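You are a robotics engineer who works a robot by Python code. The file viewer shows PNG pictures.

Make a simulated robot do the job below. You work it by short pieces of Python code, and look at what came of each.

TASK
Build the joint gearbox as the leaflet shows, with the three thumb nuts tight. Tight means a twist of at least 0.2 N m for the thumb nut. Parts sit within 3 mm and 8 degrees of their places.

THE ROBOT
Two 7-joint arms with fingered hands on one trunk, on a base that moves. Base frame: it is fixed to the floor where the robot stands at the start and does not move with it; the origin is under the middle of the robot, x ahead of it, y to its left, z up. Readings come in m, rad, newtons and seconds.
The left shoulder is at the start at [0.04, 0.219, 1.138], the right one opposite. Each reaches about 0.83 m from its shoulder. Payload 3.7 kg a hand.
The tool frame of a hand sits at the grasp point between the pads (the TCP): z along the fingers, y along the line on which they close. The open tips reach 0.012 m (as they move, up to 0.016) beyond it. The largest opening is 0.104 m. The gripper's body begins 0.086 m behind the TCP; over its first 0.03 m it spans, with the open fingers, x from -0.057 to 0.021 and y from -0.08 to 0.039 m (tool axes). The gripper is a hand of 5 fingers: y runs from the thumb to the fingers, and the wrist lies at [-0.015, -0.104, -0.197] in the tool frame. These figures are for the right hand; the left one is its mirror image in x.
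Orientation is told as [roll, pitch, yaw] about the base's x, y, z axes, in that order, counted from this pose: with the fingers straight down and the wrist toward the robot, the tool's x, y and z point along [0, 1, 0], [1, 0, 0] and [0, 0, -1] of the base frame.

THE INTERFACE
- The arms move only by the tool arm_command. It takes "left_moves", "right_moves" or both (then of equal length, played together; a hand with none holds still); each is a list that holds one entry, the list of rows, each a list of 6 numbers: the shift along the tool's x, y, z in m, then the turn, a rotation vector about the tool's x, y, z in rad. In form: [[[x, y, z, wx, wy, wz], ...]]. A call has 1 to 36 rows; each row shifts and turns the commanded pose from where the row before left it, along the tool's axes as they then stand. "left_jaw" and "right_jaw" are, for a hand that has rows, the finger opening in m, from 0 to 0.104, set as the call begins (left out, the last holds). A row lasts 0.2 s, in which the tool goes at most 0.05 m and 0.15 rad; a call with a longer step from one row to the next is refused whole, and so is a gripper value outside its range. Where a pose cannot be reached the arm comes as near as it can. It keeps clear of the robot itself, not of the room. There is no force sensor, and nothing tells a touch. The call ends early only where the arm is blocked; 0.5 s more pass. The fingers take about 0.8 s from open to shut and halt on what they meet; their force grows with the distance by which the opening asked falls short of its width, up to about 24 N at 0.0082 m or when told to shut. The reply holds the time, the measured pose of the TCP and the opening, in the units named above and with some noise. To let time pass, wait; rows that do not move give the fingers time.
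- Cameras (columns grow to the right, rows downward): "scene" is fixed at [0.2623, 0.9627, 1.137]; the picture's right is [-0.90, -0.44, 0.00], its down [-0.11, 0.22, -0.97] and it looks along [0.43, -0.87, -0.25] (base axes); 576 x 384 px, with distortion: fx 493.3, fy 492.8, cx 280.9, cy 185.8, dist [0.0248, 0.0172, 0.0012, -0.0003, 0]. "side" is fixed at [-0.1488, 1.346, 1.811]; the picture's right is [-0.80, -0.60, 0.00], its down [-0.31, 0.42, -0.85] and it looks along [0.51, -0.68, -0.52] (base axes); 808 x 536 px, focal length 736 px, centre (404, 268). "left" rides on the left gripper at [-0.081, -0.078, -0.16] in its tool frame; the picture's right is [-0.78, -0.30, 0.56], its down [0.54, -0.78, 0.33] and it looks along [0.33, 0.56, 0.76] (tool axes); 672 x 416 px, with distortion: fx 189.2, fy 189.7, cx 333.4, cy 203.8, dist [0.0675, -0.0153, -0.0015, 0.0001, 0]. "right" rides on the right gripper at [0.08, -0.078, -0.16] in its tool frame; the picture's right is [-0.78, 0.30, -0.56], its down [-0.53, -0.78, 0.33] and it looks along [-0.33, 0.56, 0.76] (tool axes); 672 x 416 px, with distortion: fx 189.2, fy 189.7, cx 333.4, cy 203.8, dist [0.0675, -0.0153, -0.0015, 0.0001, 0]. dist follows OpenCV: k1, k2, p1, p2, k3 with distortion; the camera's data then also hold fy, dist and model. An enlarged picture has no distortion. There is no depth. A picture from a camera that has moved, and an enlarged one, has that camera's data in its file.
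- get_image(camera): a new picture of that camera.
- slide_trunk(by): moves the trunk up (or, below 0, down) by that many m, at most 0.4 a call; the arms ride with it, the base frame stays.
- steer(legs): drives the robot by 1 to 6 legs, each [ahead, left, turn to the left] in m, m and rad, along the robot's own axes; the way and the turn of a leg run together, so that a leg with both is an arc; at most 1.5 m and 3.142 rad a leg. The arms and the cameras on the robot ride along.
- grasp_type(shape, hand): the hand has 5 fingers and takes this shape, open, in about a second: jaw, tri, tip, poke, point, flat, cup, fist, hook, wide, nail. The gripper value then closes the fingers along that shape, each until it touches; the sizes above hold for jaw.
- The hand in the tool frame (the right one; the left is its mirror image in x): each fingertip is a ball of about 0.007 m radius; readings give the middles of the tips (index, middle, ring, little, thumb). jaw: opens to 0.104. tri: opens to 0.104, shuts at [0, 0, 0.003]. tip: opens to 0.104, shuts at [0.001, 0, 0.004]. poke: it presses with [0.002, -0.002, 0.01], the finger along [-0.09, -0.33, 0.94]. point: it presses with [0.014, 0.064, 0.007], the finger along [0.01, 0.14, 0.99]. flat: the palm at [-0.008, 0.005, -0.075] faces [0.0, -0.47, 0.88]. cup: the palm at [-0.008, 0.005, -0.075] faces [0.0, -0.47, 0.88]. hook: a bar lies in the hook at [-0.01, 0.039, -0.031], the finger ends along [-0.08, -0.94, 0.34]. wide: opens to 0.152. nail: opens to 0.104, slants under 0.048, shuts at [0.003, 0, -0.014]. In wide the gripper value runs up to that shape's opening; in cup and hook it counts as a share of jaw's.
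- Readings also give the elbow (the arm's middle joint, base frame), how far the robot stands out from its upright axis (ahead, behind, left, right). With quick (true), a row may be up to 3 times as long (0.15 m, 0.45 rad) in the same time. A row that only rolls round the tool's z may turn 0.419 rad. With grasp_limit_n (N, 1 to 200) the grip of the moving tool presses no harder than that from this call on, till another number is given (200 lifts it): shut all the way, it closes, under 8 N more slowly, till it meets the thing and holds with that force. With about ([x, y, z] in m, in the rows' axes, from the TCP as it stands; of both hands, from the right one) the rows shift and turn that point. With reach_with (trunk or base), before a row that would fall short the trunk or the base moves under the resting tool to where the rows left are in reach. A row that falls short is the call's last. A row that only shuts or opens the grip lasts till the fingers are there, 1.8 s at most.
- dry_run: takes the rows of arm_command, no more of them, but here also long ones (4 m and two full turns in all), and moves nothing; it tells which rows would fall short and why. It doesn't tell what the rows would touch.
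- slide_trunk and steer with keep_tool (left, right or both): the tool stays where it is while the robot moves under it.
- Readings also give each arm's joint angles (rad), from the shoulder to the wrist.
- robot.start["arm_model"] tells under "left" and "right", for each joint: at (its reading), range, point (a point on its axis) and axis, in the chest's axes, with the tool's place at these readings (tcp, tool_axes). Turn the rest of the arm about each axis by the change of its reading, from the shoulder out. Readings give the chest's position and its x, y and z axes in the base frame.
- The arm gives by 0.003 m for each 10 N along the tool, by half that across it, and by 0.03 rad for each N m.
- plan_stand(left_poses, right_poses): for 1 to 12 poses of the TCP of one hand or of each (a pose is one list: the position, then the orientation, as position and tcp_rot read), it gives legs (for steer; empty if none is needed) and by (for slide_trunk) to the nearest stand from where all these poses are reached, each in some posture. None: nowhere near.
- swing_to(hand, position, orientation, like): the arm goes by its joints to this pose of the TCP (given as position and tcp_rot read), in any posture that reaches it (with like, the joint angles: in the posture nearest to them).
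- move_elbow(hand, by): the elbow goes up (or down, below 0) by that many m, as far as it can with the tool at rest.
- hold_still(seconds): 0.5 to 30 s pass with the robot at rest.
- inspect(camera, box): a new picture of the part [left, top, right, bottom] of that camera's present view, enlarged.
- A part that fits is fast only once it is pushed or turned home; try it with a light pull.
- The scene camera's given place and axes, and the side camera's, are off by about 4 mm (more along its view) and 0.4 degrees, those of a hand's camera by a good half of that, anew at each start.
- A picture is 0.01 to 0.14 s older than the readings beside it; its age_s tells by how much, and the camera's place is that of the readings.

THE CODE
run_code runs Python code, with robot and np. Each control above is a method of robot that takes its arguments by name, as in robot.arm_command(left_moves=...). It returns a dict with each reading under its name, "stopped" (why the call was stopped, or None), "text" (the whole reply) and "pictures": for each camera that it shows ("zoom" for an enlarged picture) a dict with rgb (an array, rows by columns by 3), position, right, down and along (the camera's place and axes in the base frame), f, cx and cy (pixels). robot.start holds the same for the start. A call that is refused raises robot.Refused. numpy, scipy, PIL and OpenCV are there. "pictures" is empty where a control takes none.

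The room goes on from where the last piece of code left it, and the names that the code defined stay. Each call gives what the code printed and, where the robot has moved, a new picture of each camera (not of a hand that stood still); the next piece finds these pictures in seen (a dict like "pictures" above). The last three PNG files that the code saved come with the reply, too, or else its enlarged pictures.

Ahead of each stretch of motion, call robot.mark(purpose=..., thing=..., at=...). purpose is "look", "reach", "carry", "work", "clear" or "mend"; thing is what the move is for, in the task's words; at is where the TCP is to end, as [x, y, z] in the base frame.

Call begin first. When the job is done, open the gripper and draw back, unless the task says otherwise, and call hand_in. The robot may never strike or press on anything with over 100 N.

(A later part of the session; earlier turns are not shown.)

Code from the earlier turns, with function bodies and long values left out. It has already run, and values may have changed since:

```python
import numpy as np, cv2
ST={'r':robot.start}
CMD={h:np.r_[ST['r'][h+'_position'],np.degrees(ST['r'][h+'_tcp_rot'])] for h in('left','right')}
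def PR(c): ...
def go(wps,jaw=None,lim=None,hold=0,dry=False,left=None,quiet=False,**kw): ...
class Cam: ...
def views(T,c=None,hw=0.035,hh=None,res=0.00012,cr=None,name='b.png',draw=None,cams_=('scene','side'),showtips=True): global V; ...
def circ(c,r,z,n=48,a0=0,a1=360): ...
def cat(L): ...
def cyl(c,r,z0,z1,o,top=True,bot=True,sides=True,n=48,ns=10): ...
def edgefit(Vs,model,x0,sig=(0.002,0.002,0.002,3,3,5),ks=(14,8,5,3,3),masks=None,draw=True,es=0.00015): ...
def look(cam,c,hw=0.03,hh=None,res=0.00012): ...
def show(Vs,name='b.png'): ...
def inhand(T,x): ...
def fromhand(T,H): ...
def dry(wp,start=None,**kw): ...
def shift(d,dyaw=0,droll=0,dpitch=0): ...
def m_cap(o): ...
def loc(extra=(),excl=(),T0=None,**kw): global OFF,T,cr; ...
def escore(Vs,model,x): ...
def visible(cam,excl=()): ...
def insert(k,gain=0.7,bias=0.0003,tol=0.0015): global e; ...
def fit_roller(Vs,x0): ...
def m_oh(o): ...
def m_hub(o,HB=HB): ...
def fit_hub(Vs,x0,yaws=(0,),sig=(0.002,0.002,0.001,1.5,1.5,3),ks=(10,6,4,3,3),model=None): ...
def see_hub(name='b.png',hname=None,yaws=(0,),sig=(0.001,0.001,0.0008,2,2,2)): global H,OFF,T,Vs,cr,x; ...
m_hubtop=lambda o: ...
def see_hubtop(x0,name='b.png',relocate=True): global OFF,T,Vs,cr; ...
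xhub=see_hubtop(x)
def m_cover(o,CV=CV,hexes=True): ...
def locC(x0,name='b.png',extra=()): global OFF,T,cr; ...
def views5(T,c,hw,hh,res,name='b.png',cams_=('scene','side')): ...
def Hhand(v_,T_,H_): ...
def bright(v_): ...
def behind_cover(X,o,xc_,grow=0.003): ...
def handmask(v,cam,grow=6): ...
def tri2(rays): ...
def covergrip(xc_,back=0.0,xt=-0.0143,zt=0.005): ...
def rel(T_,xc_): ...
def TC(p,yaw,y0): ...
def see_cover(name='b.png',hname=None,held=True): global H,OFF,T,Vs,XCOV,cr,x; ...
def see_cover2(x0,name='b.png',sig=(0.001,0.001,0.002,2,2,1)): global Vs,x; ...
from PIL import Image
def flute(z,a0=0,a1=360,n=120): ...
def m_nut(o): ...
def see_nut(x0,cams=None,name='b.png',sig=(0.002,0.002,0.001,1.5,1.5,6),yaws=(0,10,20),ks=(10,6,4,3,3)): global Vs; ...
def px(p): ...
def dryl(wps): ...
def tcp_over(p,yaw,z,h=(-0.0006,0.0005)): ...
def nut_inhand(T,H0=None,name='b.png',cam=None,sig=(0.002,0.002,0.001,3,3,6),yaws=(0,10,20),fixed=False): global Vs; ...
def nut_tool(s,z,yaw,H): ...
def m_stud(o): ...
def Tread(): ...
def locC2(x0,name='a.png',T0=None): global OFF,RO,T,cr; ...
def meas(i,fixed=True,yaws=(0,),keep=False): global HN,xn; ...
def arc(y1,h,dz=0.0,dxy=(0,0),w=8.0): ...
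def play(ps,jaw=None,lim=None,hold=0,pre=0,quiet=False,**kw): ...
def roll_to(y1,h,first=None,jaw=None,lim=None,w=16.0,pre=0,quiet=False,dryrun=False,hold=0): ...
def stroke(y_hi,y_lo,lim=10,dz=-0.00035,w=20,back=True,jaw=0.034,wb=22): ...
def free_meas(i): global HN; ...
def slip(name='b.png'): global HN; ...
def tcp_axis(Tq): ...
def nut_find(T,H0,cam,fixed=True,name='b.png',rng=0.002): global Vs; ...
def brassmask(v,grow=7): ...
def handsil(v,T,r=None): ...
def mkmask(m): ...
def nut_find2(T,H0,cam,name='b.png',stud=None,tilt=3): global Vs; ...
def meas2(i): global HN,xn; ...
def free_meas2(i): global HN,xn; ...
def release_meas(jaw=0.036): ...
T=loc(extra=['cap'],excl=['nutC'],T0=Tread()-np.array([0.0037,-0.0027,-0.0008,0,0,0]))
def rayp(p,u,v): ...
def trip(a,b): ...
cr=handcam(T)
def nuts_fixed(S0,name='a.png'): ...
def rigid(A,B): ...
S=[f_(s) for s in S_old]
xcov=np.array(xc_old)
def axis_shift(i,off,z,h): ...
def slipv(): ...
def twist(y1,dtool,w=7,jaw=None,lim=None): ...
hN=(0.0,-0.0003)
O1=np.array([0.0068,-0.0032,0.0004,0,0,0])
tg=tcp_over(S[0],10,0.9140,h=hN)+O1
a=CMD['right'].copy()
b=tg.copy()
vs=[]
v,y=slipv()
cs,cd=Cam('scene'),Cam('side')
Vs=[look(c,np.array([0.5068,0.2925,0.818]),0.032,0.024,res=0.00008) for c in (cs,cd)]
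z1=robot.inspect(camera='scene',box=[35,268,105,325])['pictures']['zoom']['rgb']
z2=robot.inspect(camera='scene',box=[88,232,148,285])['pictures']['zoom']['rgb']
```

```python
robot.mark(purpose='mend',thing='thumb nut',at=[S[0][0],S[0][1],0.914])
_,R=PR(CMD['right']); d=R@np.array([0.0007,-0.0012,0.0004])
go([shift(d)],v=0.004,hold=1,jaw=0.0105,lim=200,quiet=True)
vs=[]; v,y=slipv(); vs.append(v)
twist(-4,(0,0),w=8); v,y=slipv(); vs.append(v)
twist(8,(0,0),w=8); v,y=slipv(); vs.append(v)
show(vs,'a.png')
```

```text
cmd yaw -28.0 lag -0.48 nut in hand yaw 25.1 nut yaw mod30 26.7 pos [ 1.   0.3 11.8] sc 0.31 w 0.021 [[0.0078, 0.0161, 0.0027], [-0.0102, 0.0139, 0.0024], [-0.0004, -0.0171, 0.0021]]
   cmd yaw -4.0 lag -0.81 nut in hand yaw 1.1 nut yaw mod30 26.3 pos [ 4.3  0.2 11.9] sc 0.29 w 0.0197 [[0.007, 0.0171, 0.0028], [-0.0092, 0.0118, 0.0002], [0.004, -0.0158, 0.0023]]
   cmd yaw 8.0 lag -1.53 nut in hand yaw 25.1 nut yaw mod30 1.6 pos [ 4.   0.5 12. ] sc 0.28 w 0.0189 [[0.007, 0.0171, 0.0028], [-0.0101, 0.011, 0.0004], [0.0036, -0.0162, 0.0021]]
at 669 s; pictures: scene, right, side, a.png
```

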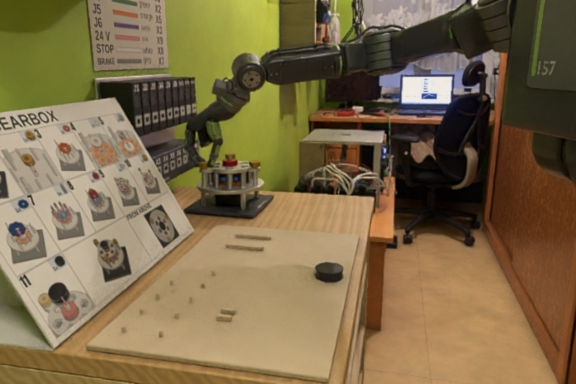

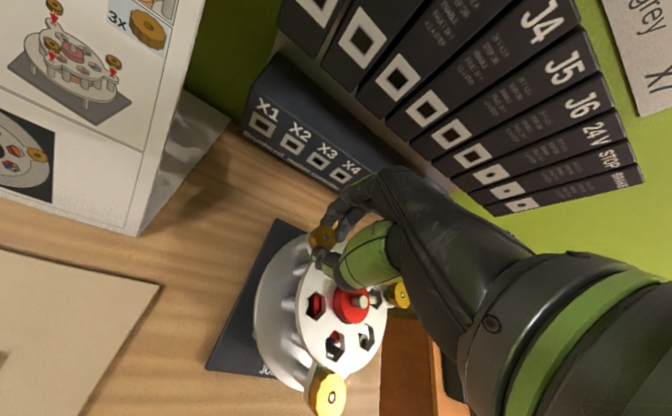

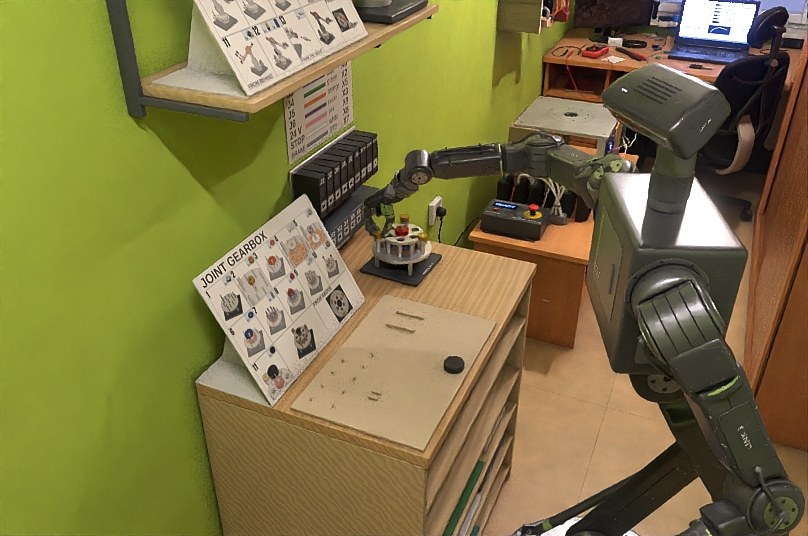

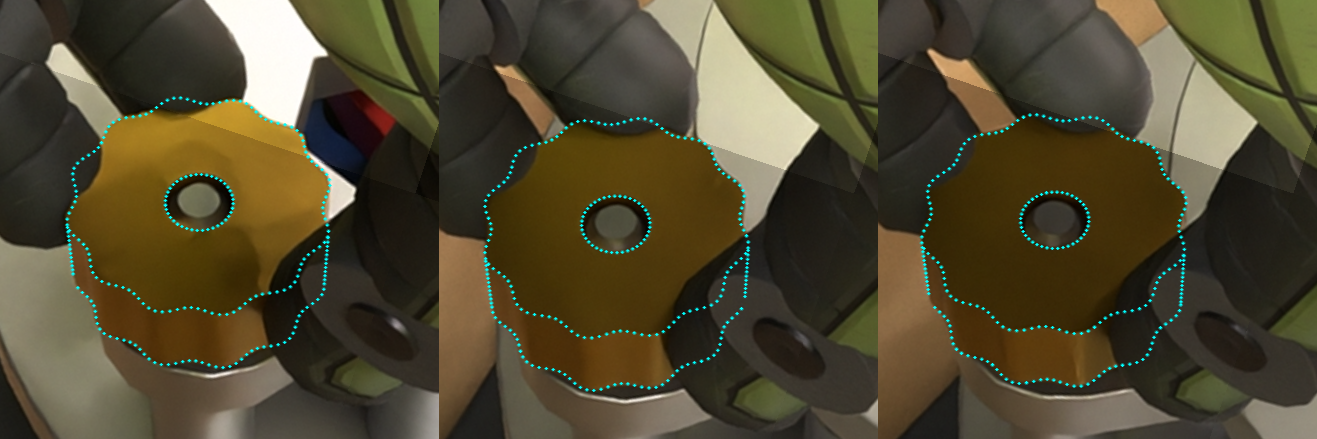

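```python
vs=[]
twist(20,(0.0005,0),w=8); v,y=slipv(); vs.append(v)
twist(32,(0,0),w=8); v,y=slipv(); vs.append(v)
show(vs,'a.png')
```

```text
cmd yaw 20.0 lag -1.09 nut in hand yaw 6.8 nut yaw mod30 25.7 pos [ 3.1  0.3 12. ] sc 0.32 w 0.0185 [[0.0079, 0.0158, 0.003], [-0.0094, 0.0133, 0.0019], [-0.0041, -0.0155, 0.0022]]
   cmd yaw 32.0 lag -1.06 nut in hand yaw 11.5 nut yaw mod30 12.4 pos [ 3.3  0.1 12. ] sc 0.32 w 0.0178 [[0.0081, 0.0163, 0.0027], [-0.0094, 0.0133, 0.0019], [-0.0041, -0.0155, 0.0022]]
at 670 s; pictures: scene, right, side, a.png
```

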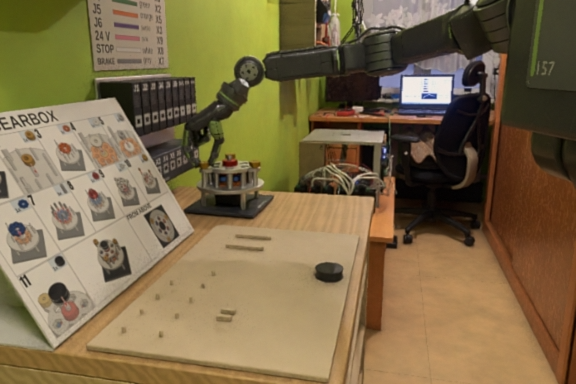

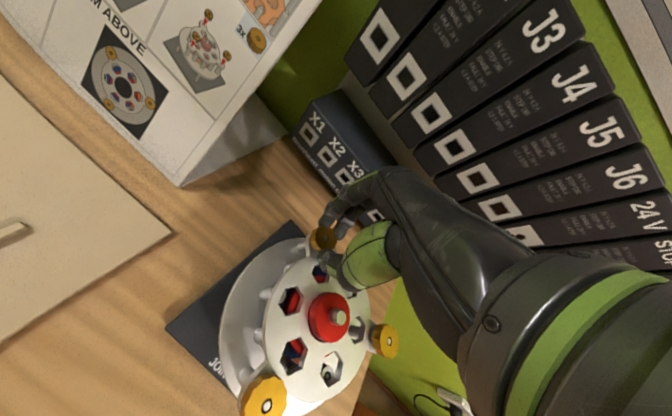

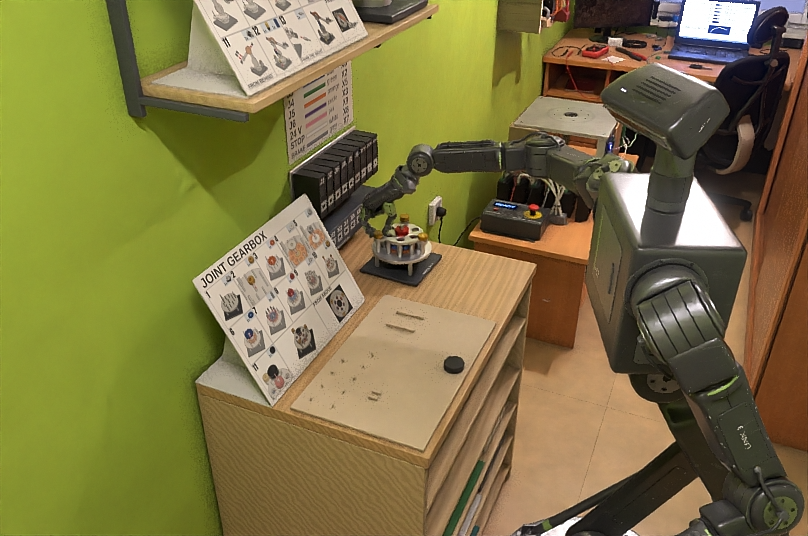

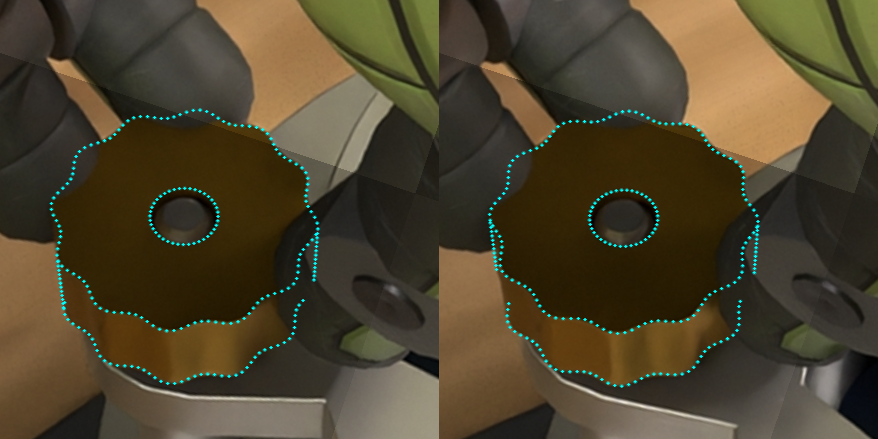

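```python
hN=(-0.0042,0.0)
roll_to(66,hN,first=axis_shift(0,(0.0064,-0.0029),0.9147,hN),jaw=0.036,w=18,quiet=True,pre=1)
locC2(xcov,None); vs=[]; v,y=slipv(); vs.append(v)
ANG=1508.0; yaw_prev=(y+66+np.degrees(ST['r']['right_tcp_rot'][2])-66)%30
def step_ang(y,yy,dmax):
    global ANG,yaw_prev
    ny=(y+np.degrees(ST['r']['right_tcp_rot'][2]))%30; d=(yaw_prev-ny+3)%30-3; ANG+=d; yaw_prev=ny; print('      advanced',round(d,1),'total',round(ANG,1)); return d
robot.mark(purpose='work',thing='thumb nut',at=[S[0][0],S[0][1],0.914])
go([],hold=1,jaw=0.0105,lim=200,quiet=True)
for yy in (44,22):
    roll_to(yy,hN,w=9,quiet=True); v,y=slipv(); vs.append(v); step_ang(y,yy,22)
show(vs,'a.png')
```

```text
T [ 0.8874  0.0718  0.9131  0.0966  0.0174 65.4875] cmd-T [ 5.6  -2.09  1.61 -0.1  -0.02  0.51] read-T [ 6.1  -2.82  0.31] score 0.27
   cmd yaw 66.0 lag -0.63 nut in hand yaw 5.5 nut yaw mod30 10.9 pos [-3.2  0.8 11.8] sc 0.41 w 0.0347 [[0.0094, 0.0246, 0.0045], [-0.0088, 0.0253, 0.0032], [0.0002, -0.0256, 0.0032]]
   cmd yaw 44.0 lag -0.11 nut in hand yaw 24.4 nut yaw mod30 8.3 pos [-5.2  1.3 11.8] sc 0.26 w 0.017 [[0.0092, 0.0113, 0.0036], [-0.0072, 0.0175, 0.0038], [-0.004, -0.0152, 0.0029]]
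      advanced 2.6 total 1510.6
   cmd yaw 22.0 lag -0.4 nut in hand yaw 25.5 nut yaw mod30 17.1 pos [-5.1  1.1 11.8] sc 0.26 w 0.0173 [[0.0092, 0.0113, 0.0036], [-0.0072, 0.0175, 0.0038], [-0.0012, -0.0158, 0.002]]
      advanced 21.2 total 1531.8
at 677 s; pictures: scene, right, side, a.png
```

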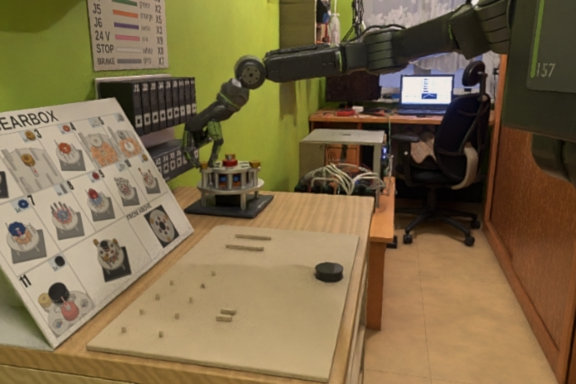

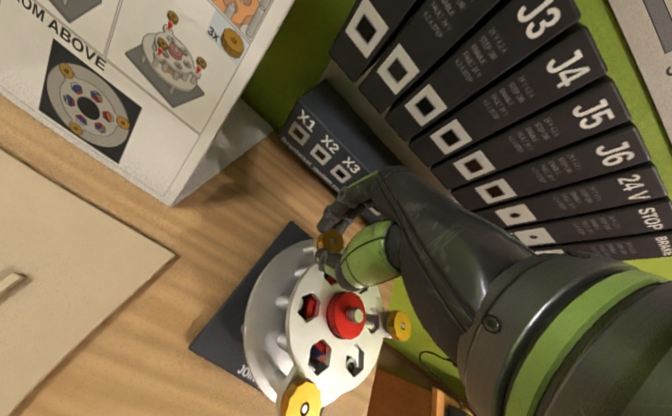

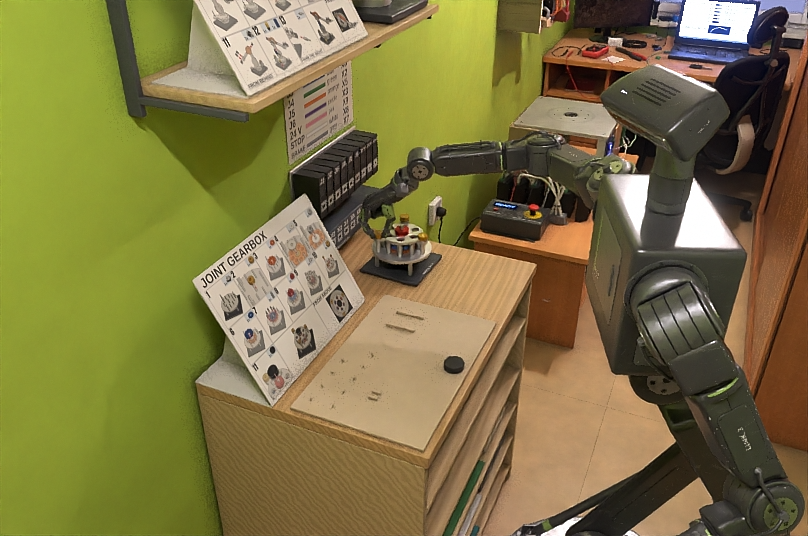

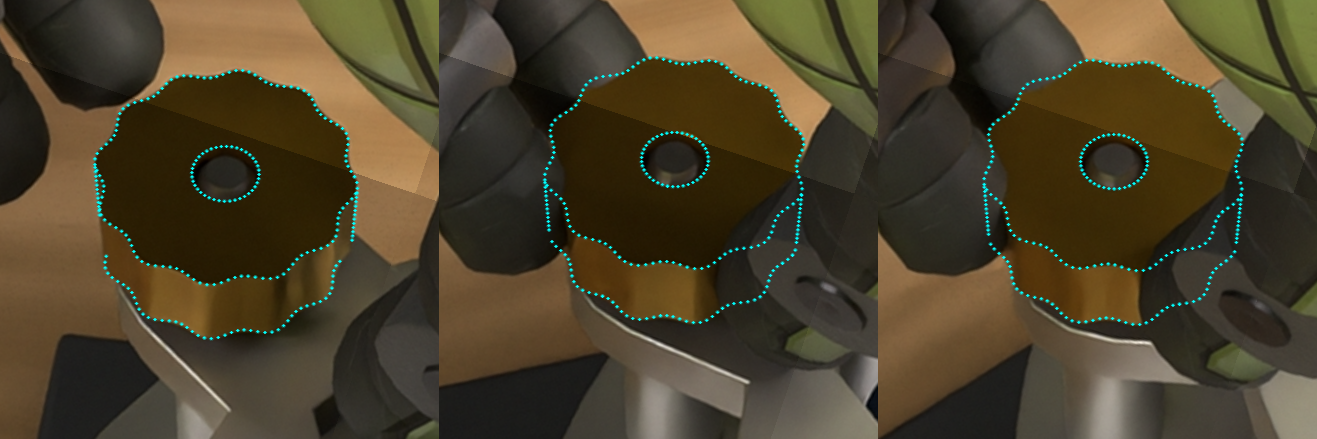

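```python
vs=[]
for yy in (-2,-22,-38,-52):
    dd=CMD['right'][5]-yy
    roll_to(yy,hN,w=9,quiet=True); v,y=slipv(); vs.append(v); d=step_ang(y,yy,dd)
    if d<0.35*dd or ANG>1600: break
show(vs,'a.png')
```

```text
cmd yaw -2.0 lag 0.22 nut in hand yaw 27.5 nut yaw mod30 25.8 pos [-5.4  1.  11.9] sc 0.25 w 0.0178 [[0.0085, 0.0109, 0.0023], [-0.0089, 0.0185, 0.0037], [-0.0012, -0.0158, 0.002]]
      advanced 21.4 total 1553.2
   cmd yaw -22.0 lag -0.35 nut in hand yaw 4.4 nut yaw mod30 12.1 pos [ 0.5 -5.7 12.2] sc 0.07 w 0.012 [[0.0079, 0.0075, 0.0023], [-0.0095, 0.0147, 0.0029], [0.0096, 0.002, -0.0033]]
      advanced 13.7 total 1566.8
   cmd yaw -38.0 lag -0.62 nut in hand yaw 10.0 nut yaw mod30 1.4 pos [-2.8  4.2 12.2] sc 0.06 w 0.0111 [[0.0074, 0.0093, 0.0027], [-0.0075, 0.0141, 0.0036], [0.0096, -0.0042, -0.0006]]
      advanced 10.7 total 1577.5
   cmd yaw -52.0 lag -0.65 nut in hand yaw 20.0 nut yaw mod30 27.3 pos [-2.8  1.8 12.2] sc 0.06 w 0.0103 [[0.0074, 0.0093, 0.0027], [-0.008, 0.0137, 0.0049], [0.009, -0.0068, 0.0011]]
      advanced 4.0 total 1581.6
at 681 s; pictures: scene, right, side, a.png
```

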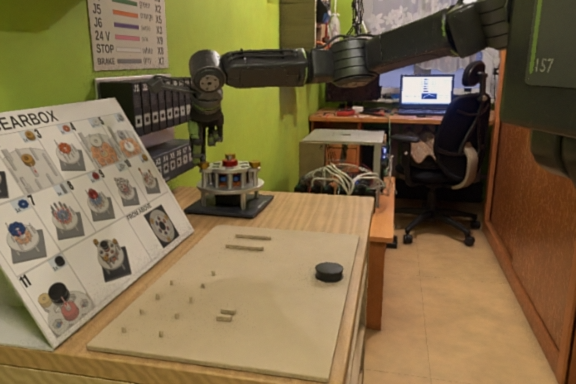

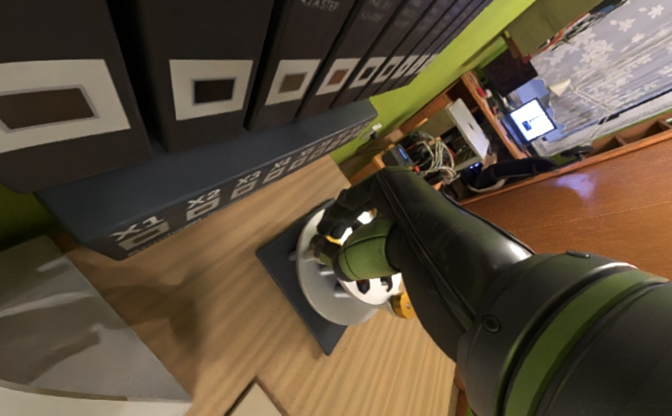

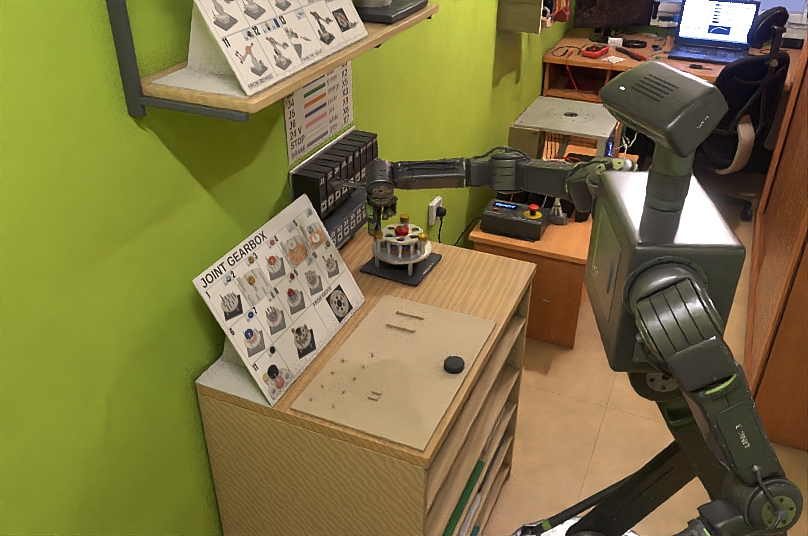

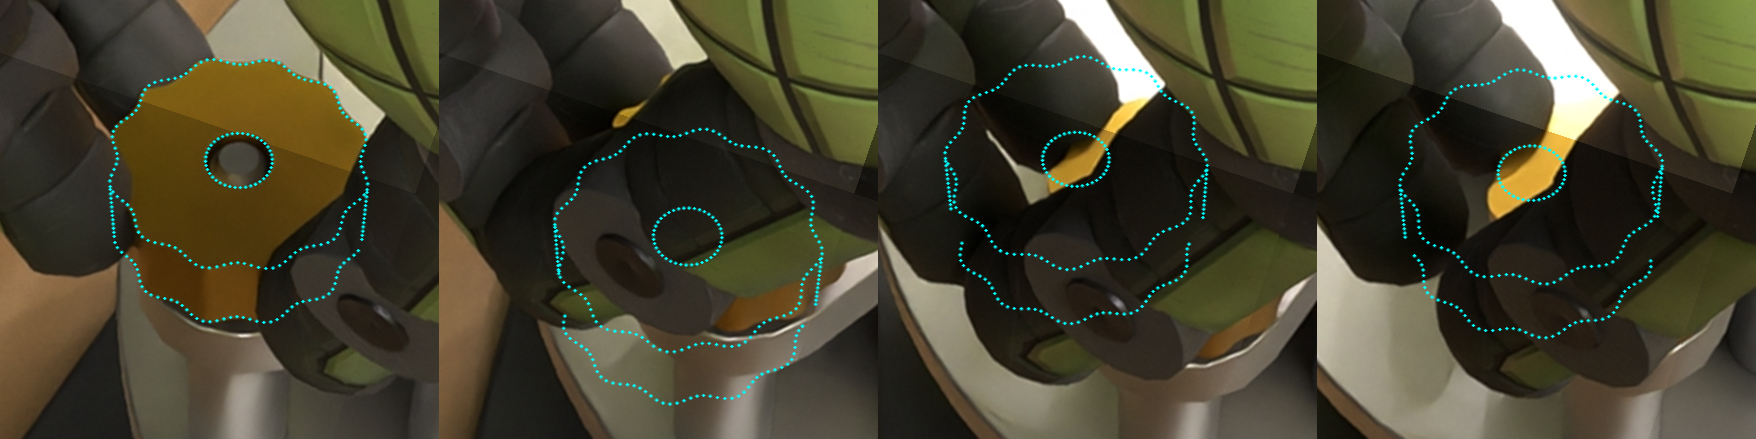

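```python
print(ST['r']['right_position'],CMD['right'])
NF=nuts_fixed([S[1],S[2]],'a.png')
locC2(xcov,None)
views(T,np.r_[S[0],0.912],0.035,res=0.00012,cr=cr)
```

```text
[0.9063, 0.072, 0.9172] [  0.9001   0.0706   0.9147   0.       0.     -52.    ]
[ 0.7925  0.0125  0.9019 -0.2834 -0.1527 11.4703] 0.61 [-0.038   0.0743]
[ 0.8923 -0.0431  0.9019 -0.3553 -0.2203 14.9779] 0.58 [ 0.0737 -0.2357]
T [  0.9002   0.0728   0.9181   0.8447  -0.4605 -52.784 ] cmd-T [-0.06 -2.18 -3.44 -0.84  0.46  0.78] read-T [ 6.1  -0.79 -0.94] score 0.14
at 681 s; pictures: a.png, b.png
```

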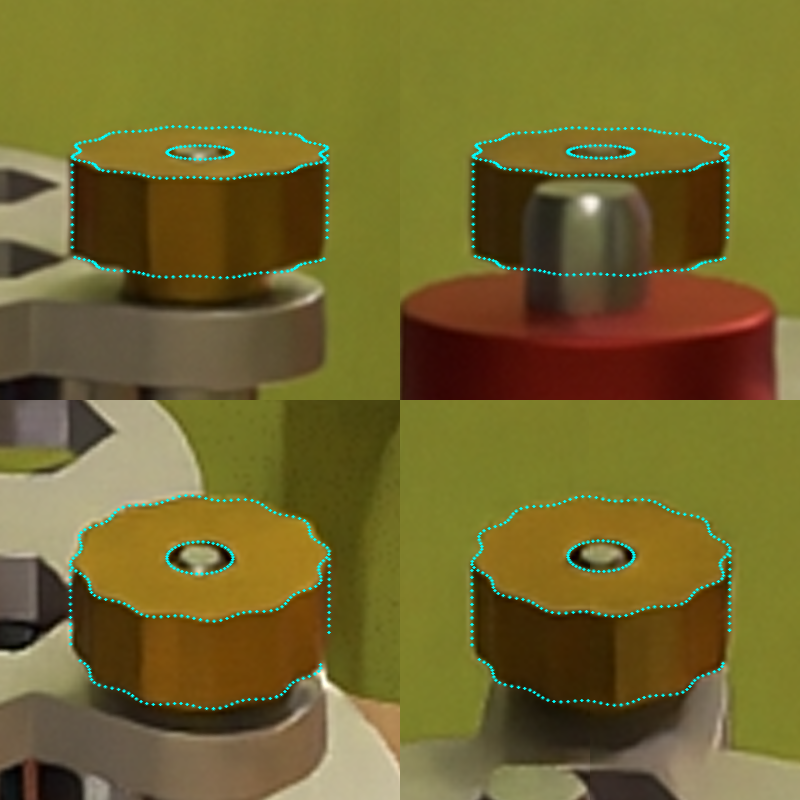

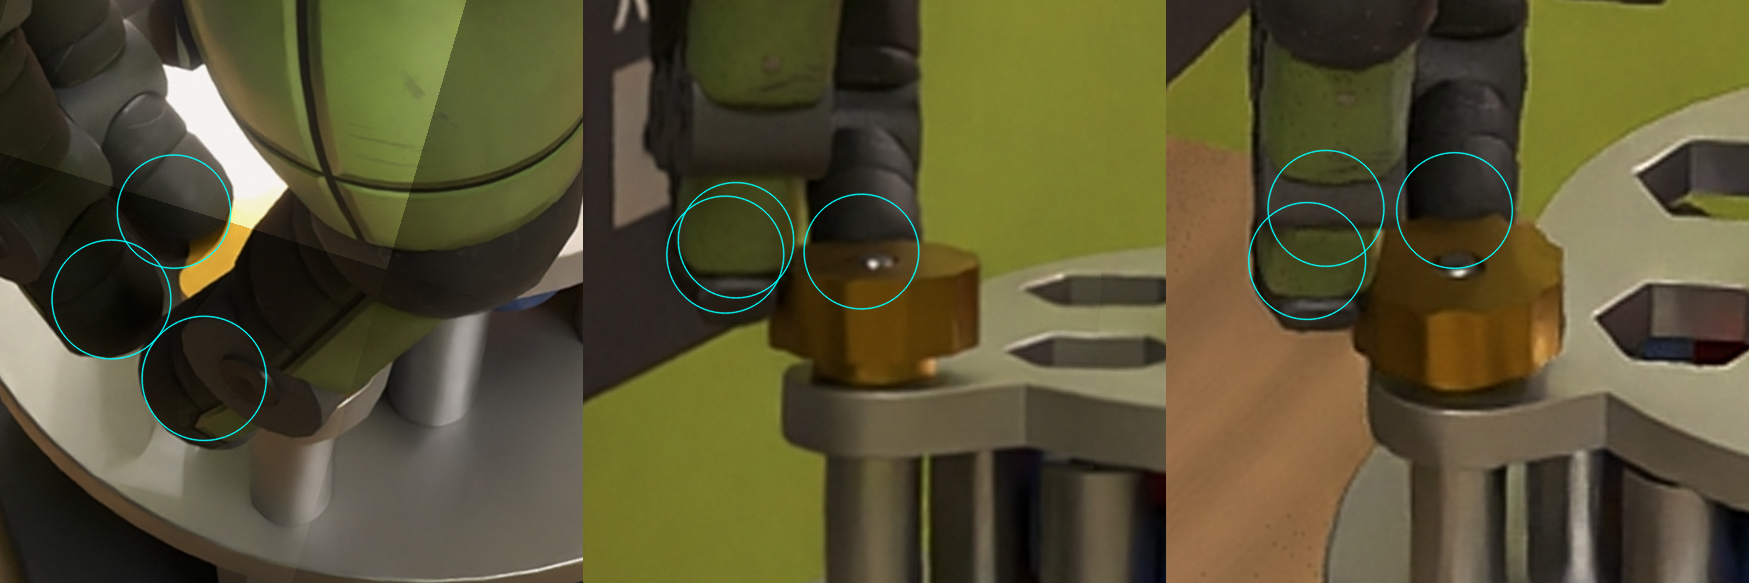

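```python
robot.mark(purpose='clear',thing='thumb nut',at=[S[0][0]+0.01,S[0][1],0.945])
a=shift([0.004,0.001,0.004]); b=a.copy(); b[2]=0.945
go([(a,0.004),b],v=0.015,blend=0.002)
NF=nuts_fixed(S,'a.png')
print('nut 1 yaw mod 30',NF[0][5]%30,'was 25.8 at 1553')
```

```text
t 682.9 stop None pos [0.9051, 0.0717, 0.9438] rpy [  0.23  -0.06 -52.6 ] w 0.0126 q [1.176, 0.949, -1.096, 1.108, 0.654, -1.62, 1.592] chest [0.1415, 0.2282, 1.2067]
  rows 5 cmd [  0.9041   0.0716   0.945    0.       0.     -52.    ] tips [[0.0079, 0.0122, 0.0045], [-0.008, 0.013, 0.0041], [0.0, -0.0125, 0.0029]]
[ 0.8905  0.0708  0.9019 -0.258  -0.0941 21.7752] 0.66 [ 0.0407 -0.083 ]
[ 0.7926  0.0124  0.9019 -0.1937 -0.1853 11.897 ] 0.62 [0.0362 0.0074]
[ 0.8922 -0.043   0.902  -0.3196 -0.1693 14.8528] 0.58 [ 0.0101 -0.1089]
nut 1 yaw mod 30 21.77523138870607 was 25.8 at 1553
at 683 s; pictures: scene, right, side, a.png
```

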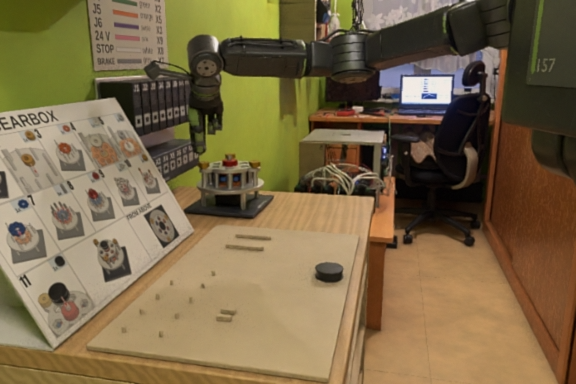

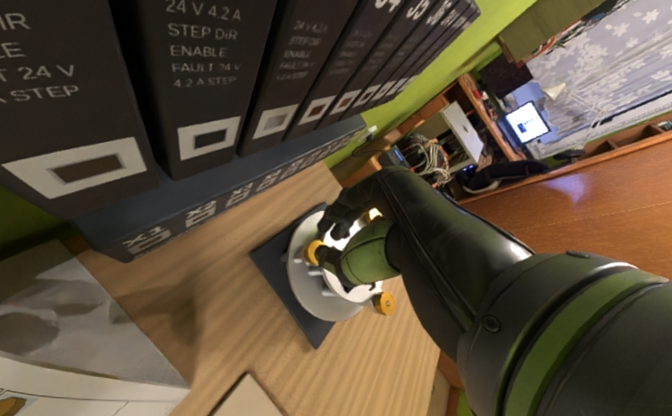

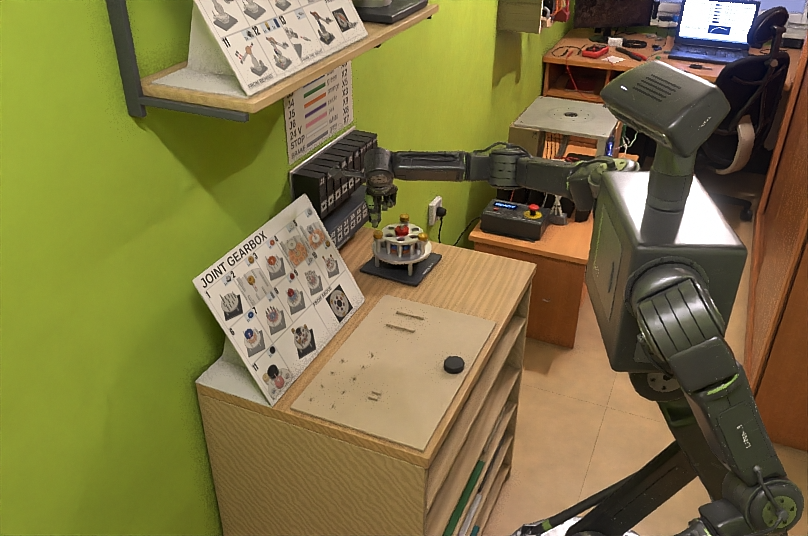

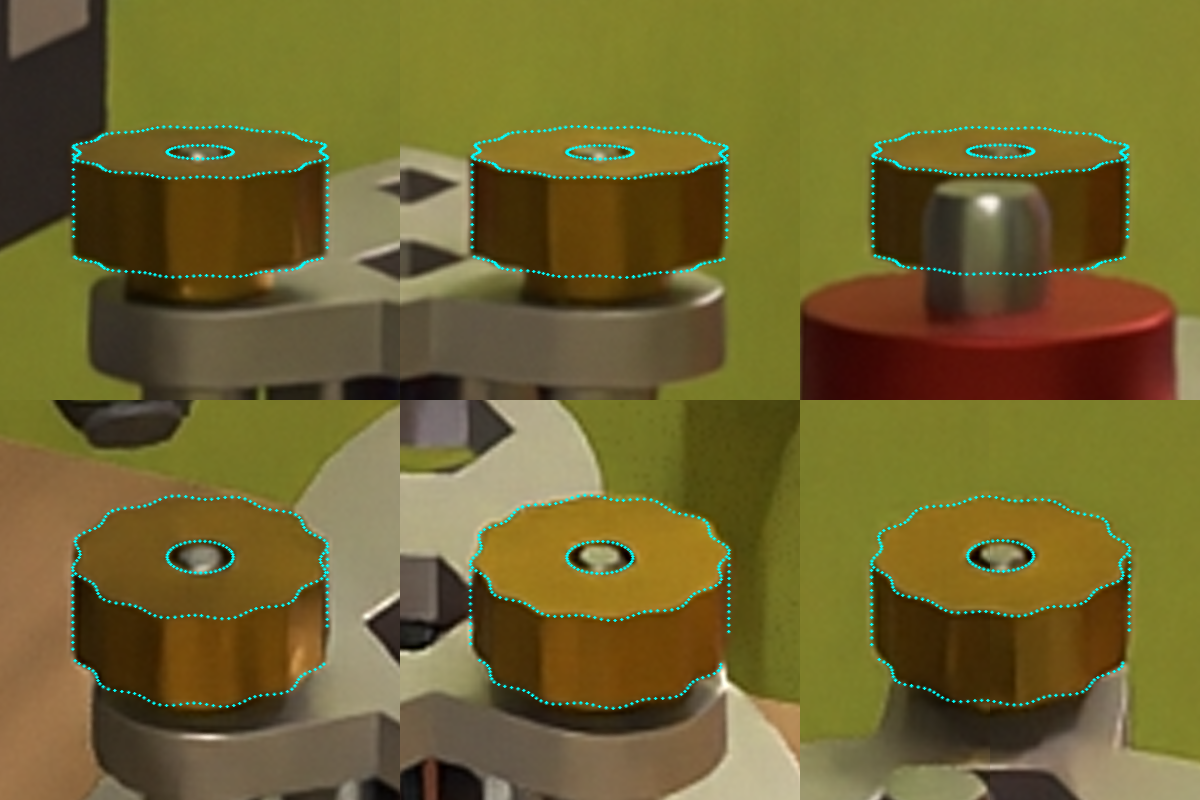

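```python
print(xhub)
robot.mark(purpose='reach',thing='black cap',at=[0.5069,0.2924,0.822])
OM=np.array([0.0025,-0.0050,0.0002,0,0,0])
tg=tcp_over([0.5069,0.2924],80,0.8220); up=shift([-0.05,0.025,0.03],dyaw=15)
hv=tg+OM; hv[2]=0.91; lo=tg+OM; lo[2]=0.848
wps=[up,hv,(lo,0.02)]; d=dry(wps,blend=[0.04,0.05]); print(d)
if 'every' in d[1]:
    go(wps,blend=[0.04,0.05],jaw=0.058)
    OFF=OM.copy()
    T=loc(extra=['cap'],T0=Tread()-np.array([0.0045,-0.0015,0.0,0,0,0])); print('target',tg)
    views(T,np.array([0.5069,0.2924,0.83]),0.05,res=0.00017,cr=cr)
```

```text
[  0.8603   0.0128   0.8629   0.0493   0.0724 -12.2114]
(21, 'every row is in reach')
t 687.4 stop None pos [0.5112, 0.2899, 0.8464] rpy [-0.06 -0.06 79.24] w 0.0569 q [0.775, 1.145, -1.328, 2.304, 0.702, -0.834, 0.513] chest [0.1408, 0.2284, 1.1998]
  rows 21 cmd [ 0.5087  0.287   0.848   0.      0.     80.    ] tips [[0.0088, 0.0359, 0.0032], [-0.0081, 0.0361, 0.0045], [0.0, -0.0371, 0.0021]]
{'cap': 0.01} 
 T [ 0.5067  0.2922  0.8467 -0.0578 -0.0895 79.2537] cmd-T [ 1.9831 -5.2186  1.3179  0.0578  0.0895  0.7463]
target [ 0.5062  0.292   0.822   0.      0.     80.    ]
at 687 s; pictures: scene, right, side, b.png
```

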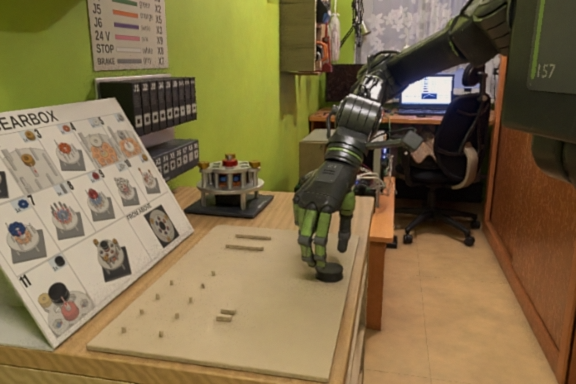

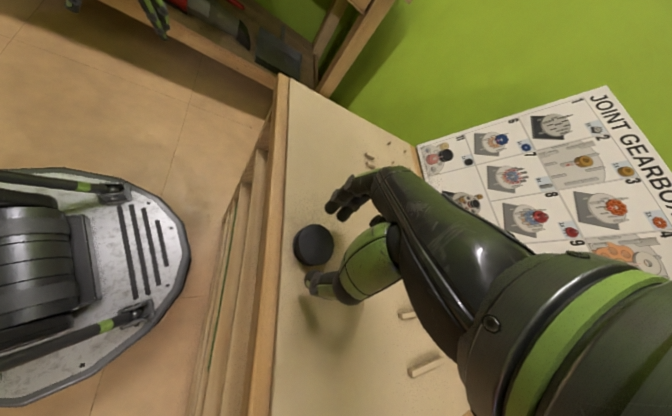

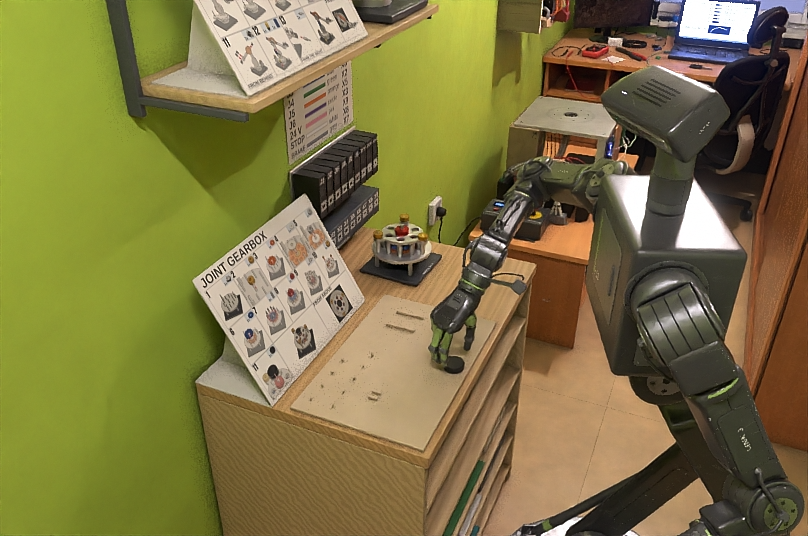

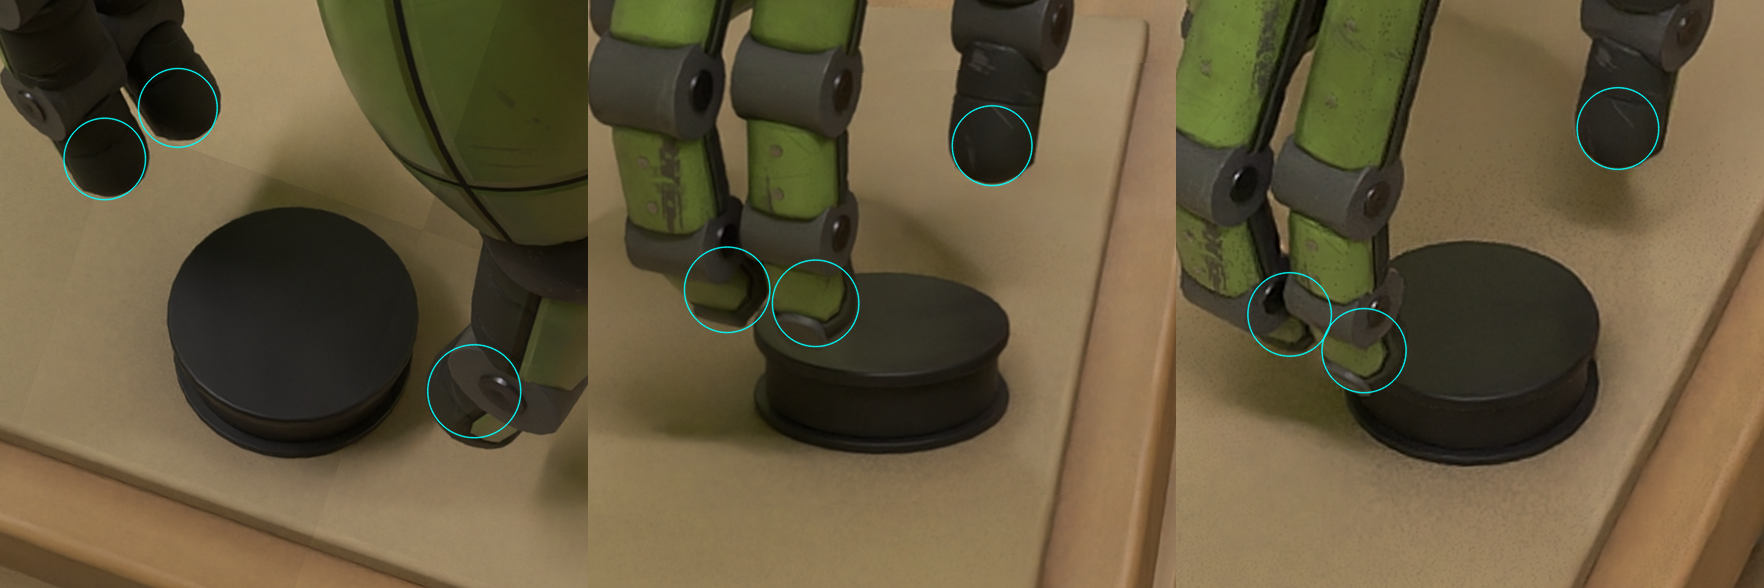

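```python
t=CMD['right'].copy(); t[:2]+=[-0.0004,-0.0001]; t[2]=0.8218+0.0008
go([t],v=0.014,quiet=True)
go([],hold=1,jaw=0.0,lim=12)
T=loc(extra=['cap'],T0=Tread()-np.array([0.0045,-0.0023,-0.0003,0,0,0]))
def cap_find(T,H0,cam,name='b.png',tilt=2,draw=None):
    global Vs
    x0=fromhand(T,H0); c=x0[:3]+[0,0,0.005]
    Vs=[look(cam,c,0.034,res=0.00012)]+[look(Cam(n),c,0.034,res=0.00012) for n in('scene','side')]
    mk=[mkmask(1-handsil(w,T)) for w in Vs]
    xx=edgefit(Vs,m_cap,x0,sig=(0.002,0.002,0.001,tilt,tilt,0.01),ks=(16,10,6,3,3),masks=mk,draw=True)
    if draw:
        for w in Vs: draw(w)
    if name: show(Vs,name)
    H=inhand(T,xx); print('cap',xx,round(escore(Vs,m_cap,xx),2),'in hand',H[0]*1000); return xx,H
xk,HK=cap_find(T,inhand(T,np.array([0.5069,0.2924,0.810,0,0,0])),cr)
def m_stub(o): return cat(cyl((0,0),0.0058,0.0,0.008,o,top=False,bot=False,ns=10)+cyl((0,0),0.018,-0.010,0.0,o,bot=False,n=60)+[circ((0,0),0.0048,0.0114,30)])
Vh=[look(Cam(n),np.array([0.8587,0.012,0.915]),0.026,0.02,res=0.00007) for n in('scene','side')]
xs=fit_hub(Vh,[0.8587,0.012,0.9136,0,0,0],model=m_stub,sig=(0.002,0.002,0.001,0.5,0.5,0.01),ks=(20,10,6,3,3)); show(Vh,'a.png')
```

```text
t 689.9 stop None pos [0.511, 0.2916, 0.8206] rpy [-0.06 -0.06 79.13] w 0.0361 q [0.723, 1.117, -1.344, 2.25, 0.634, -0.791, 0.52] chest [0.1407, 0.2284, 1.1998]
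  rows 1 cmd [ 0.5083  0.2869  0.8226  0.      0.     80.    ] tips [[0.0086, 0.0246, 0.0046], [-0.0093, 0.0243, 0.0044], [0.0001, -0.0253, 0.003]]
{'cap': 0.01} 
 T [ 0.5063  0.2933  0.8206 -0.0494 -0.0345 79.1177] cmd-T [ 2.0211 -6.4244  2.043   0.0494  0.0345  0.8823]
cap [ 0.507   0.2918  0.8104 -0.866  -0.2688  0.    ] 0.59 in hand [-0.9494 -1.4263 10.1647]
fit [ 0.8579  0.0136  0.9134  0.0401 -0.2334  0.    ] 0.586
at 690 s; pictures: scene, right, side, b.png, a.png
```

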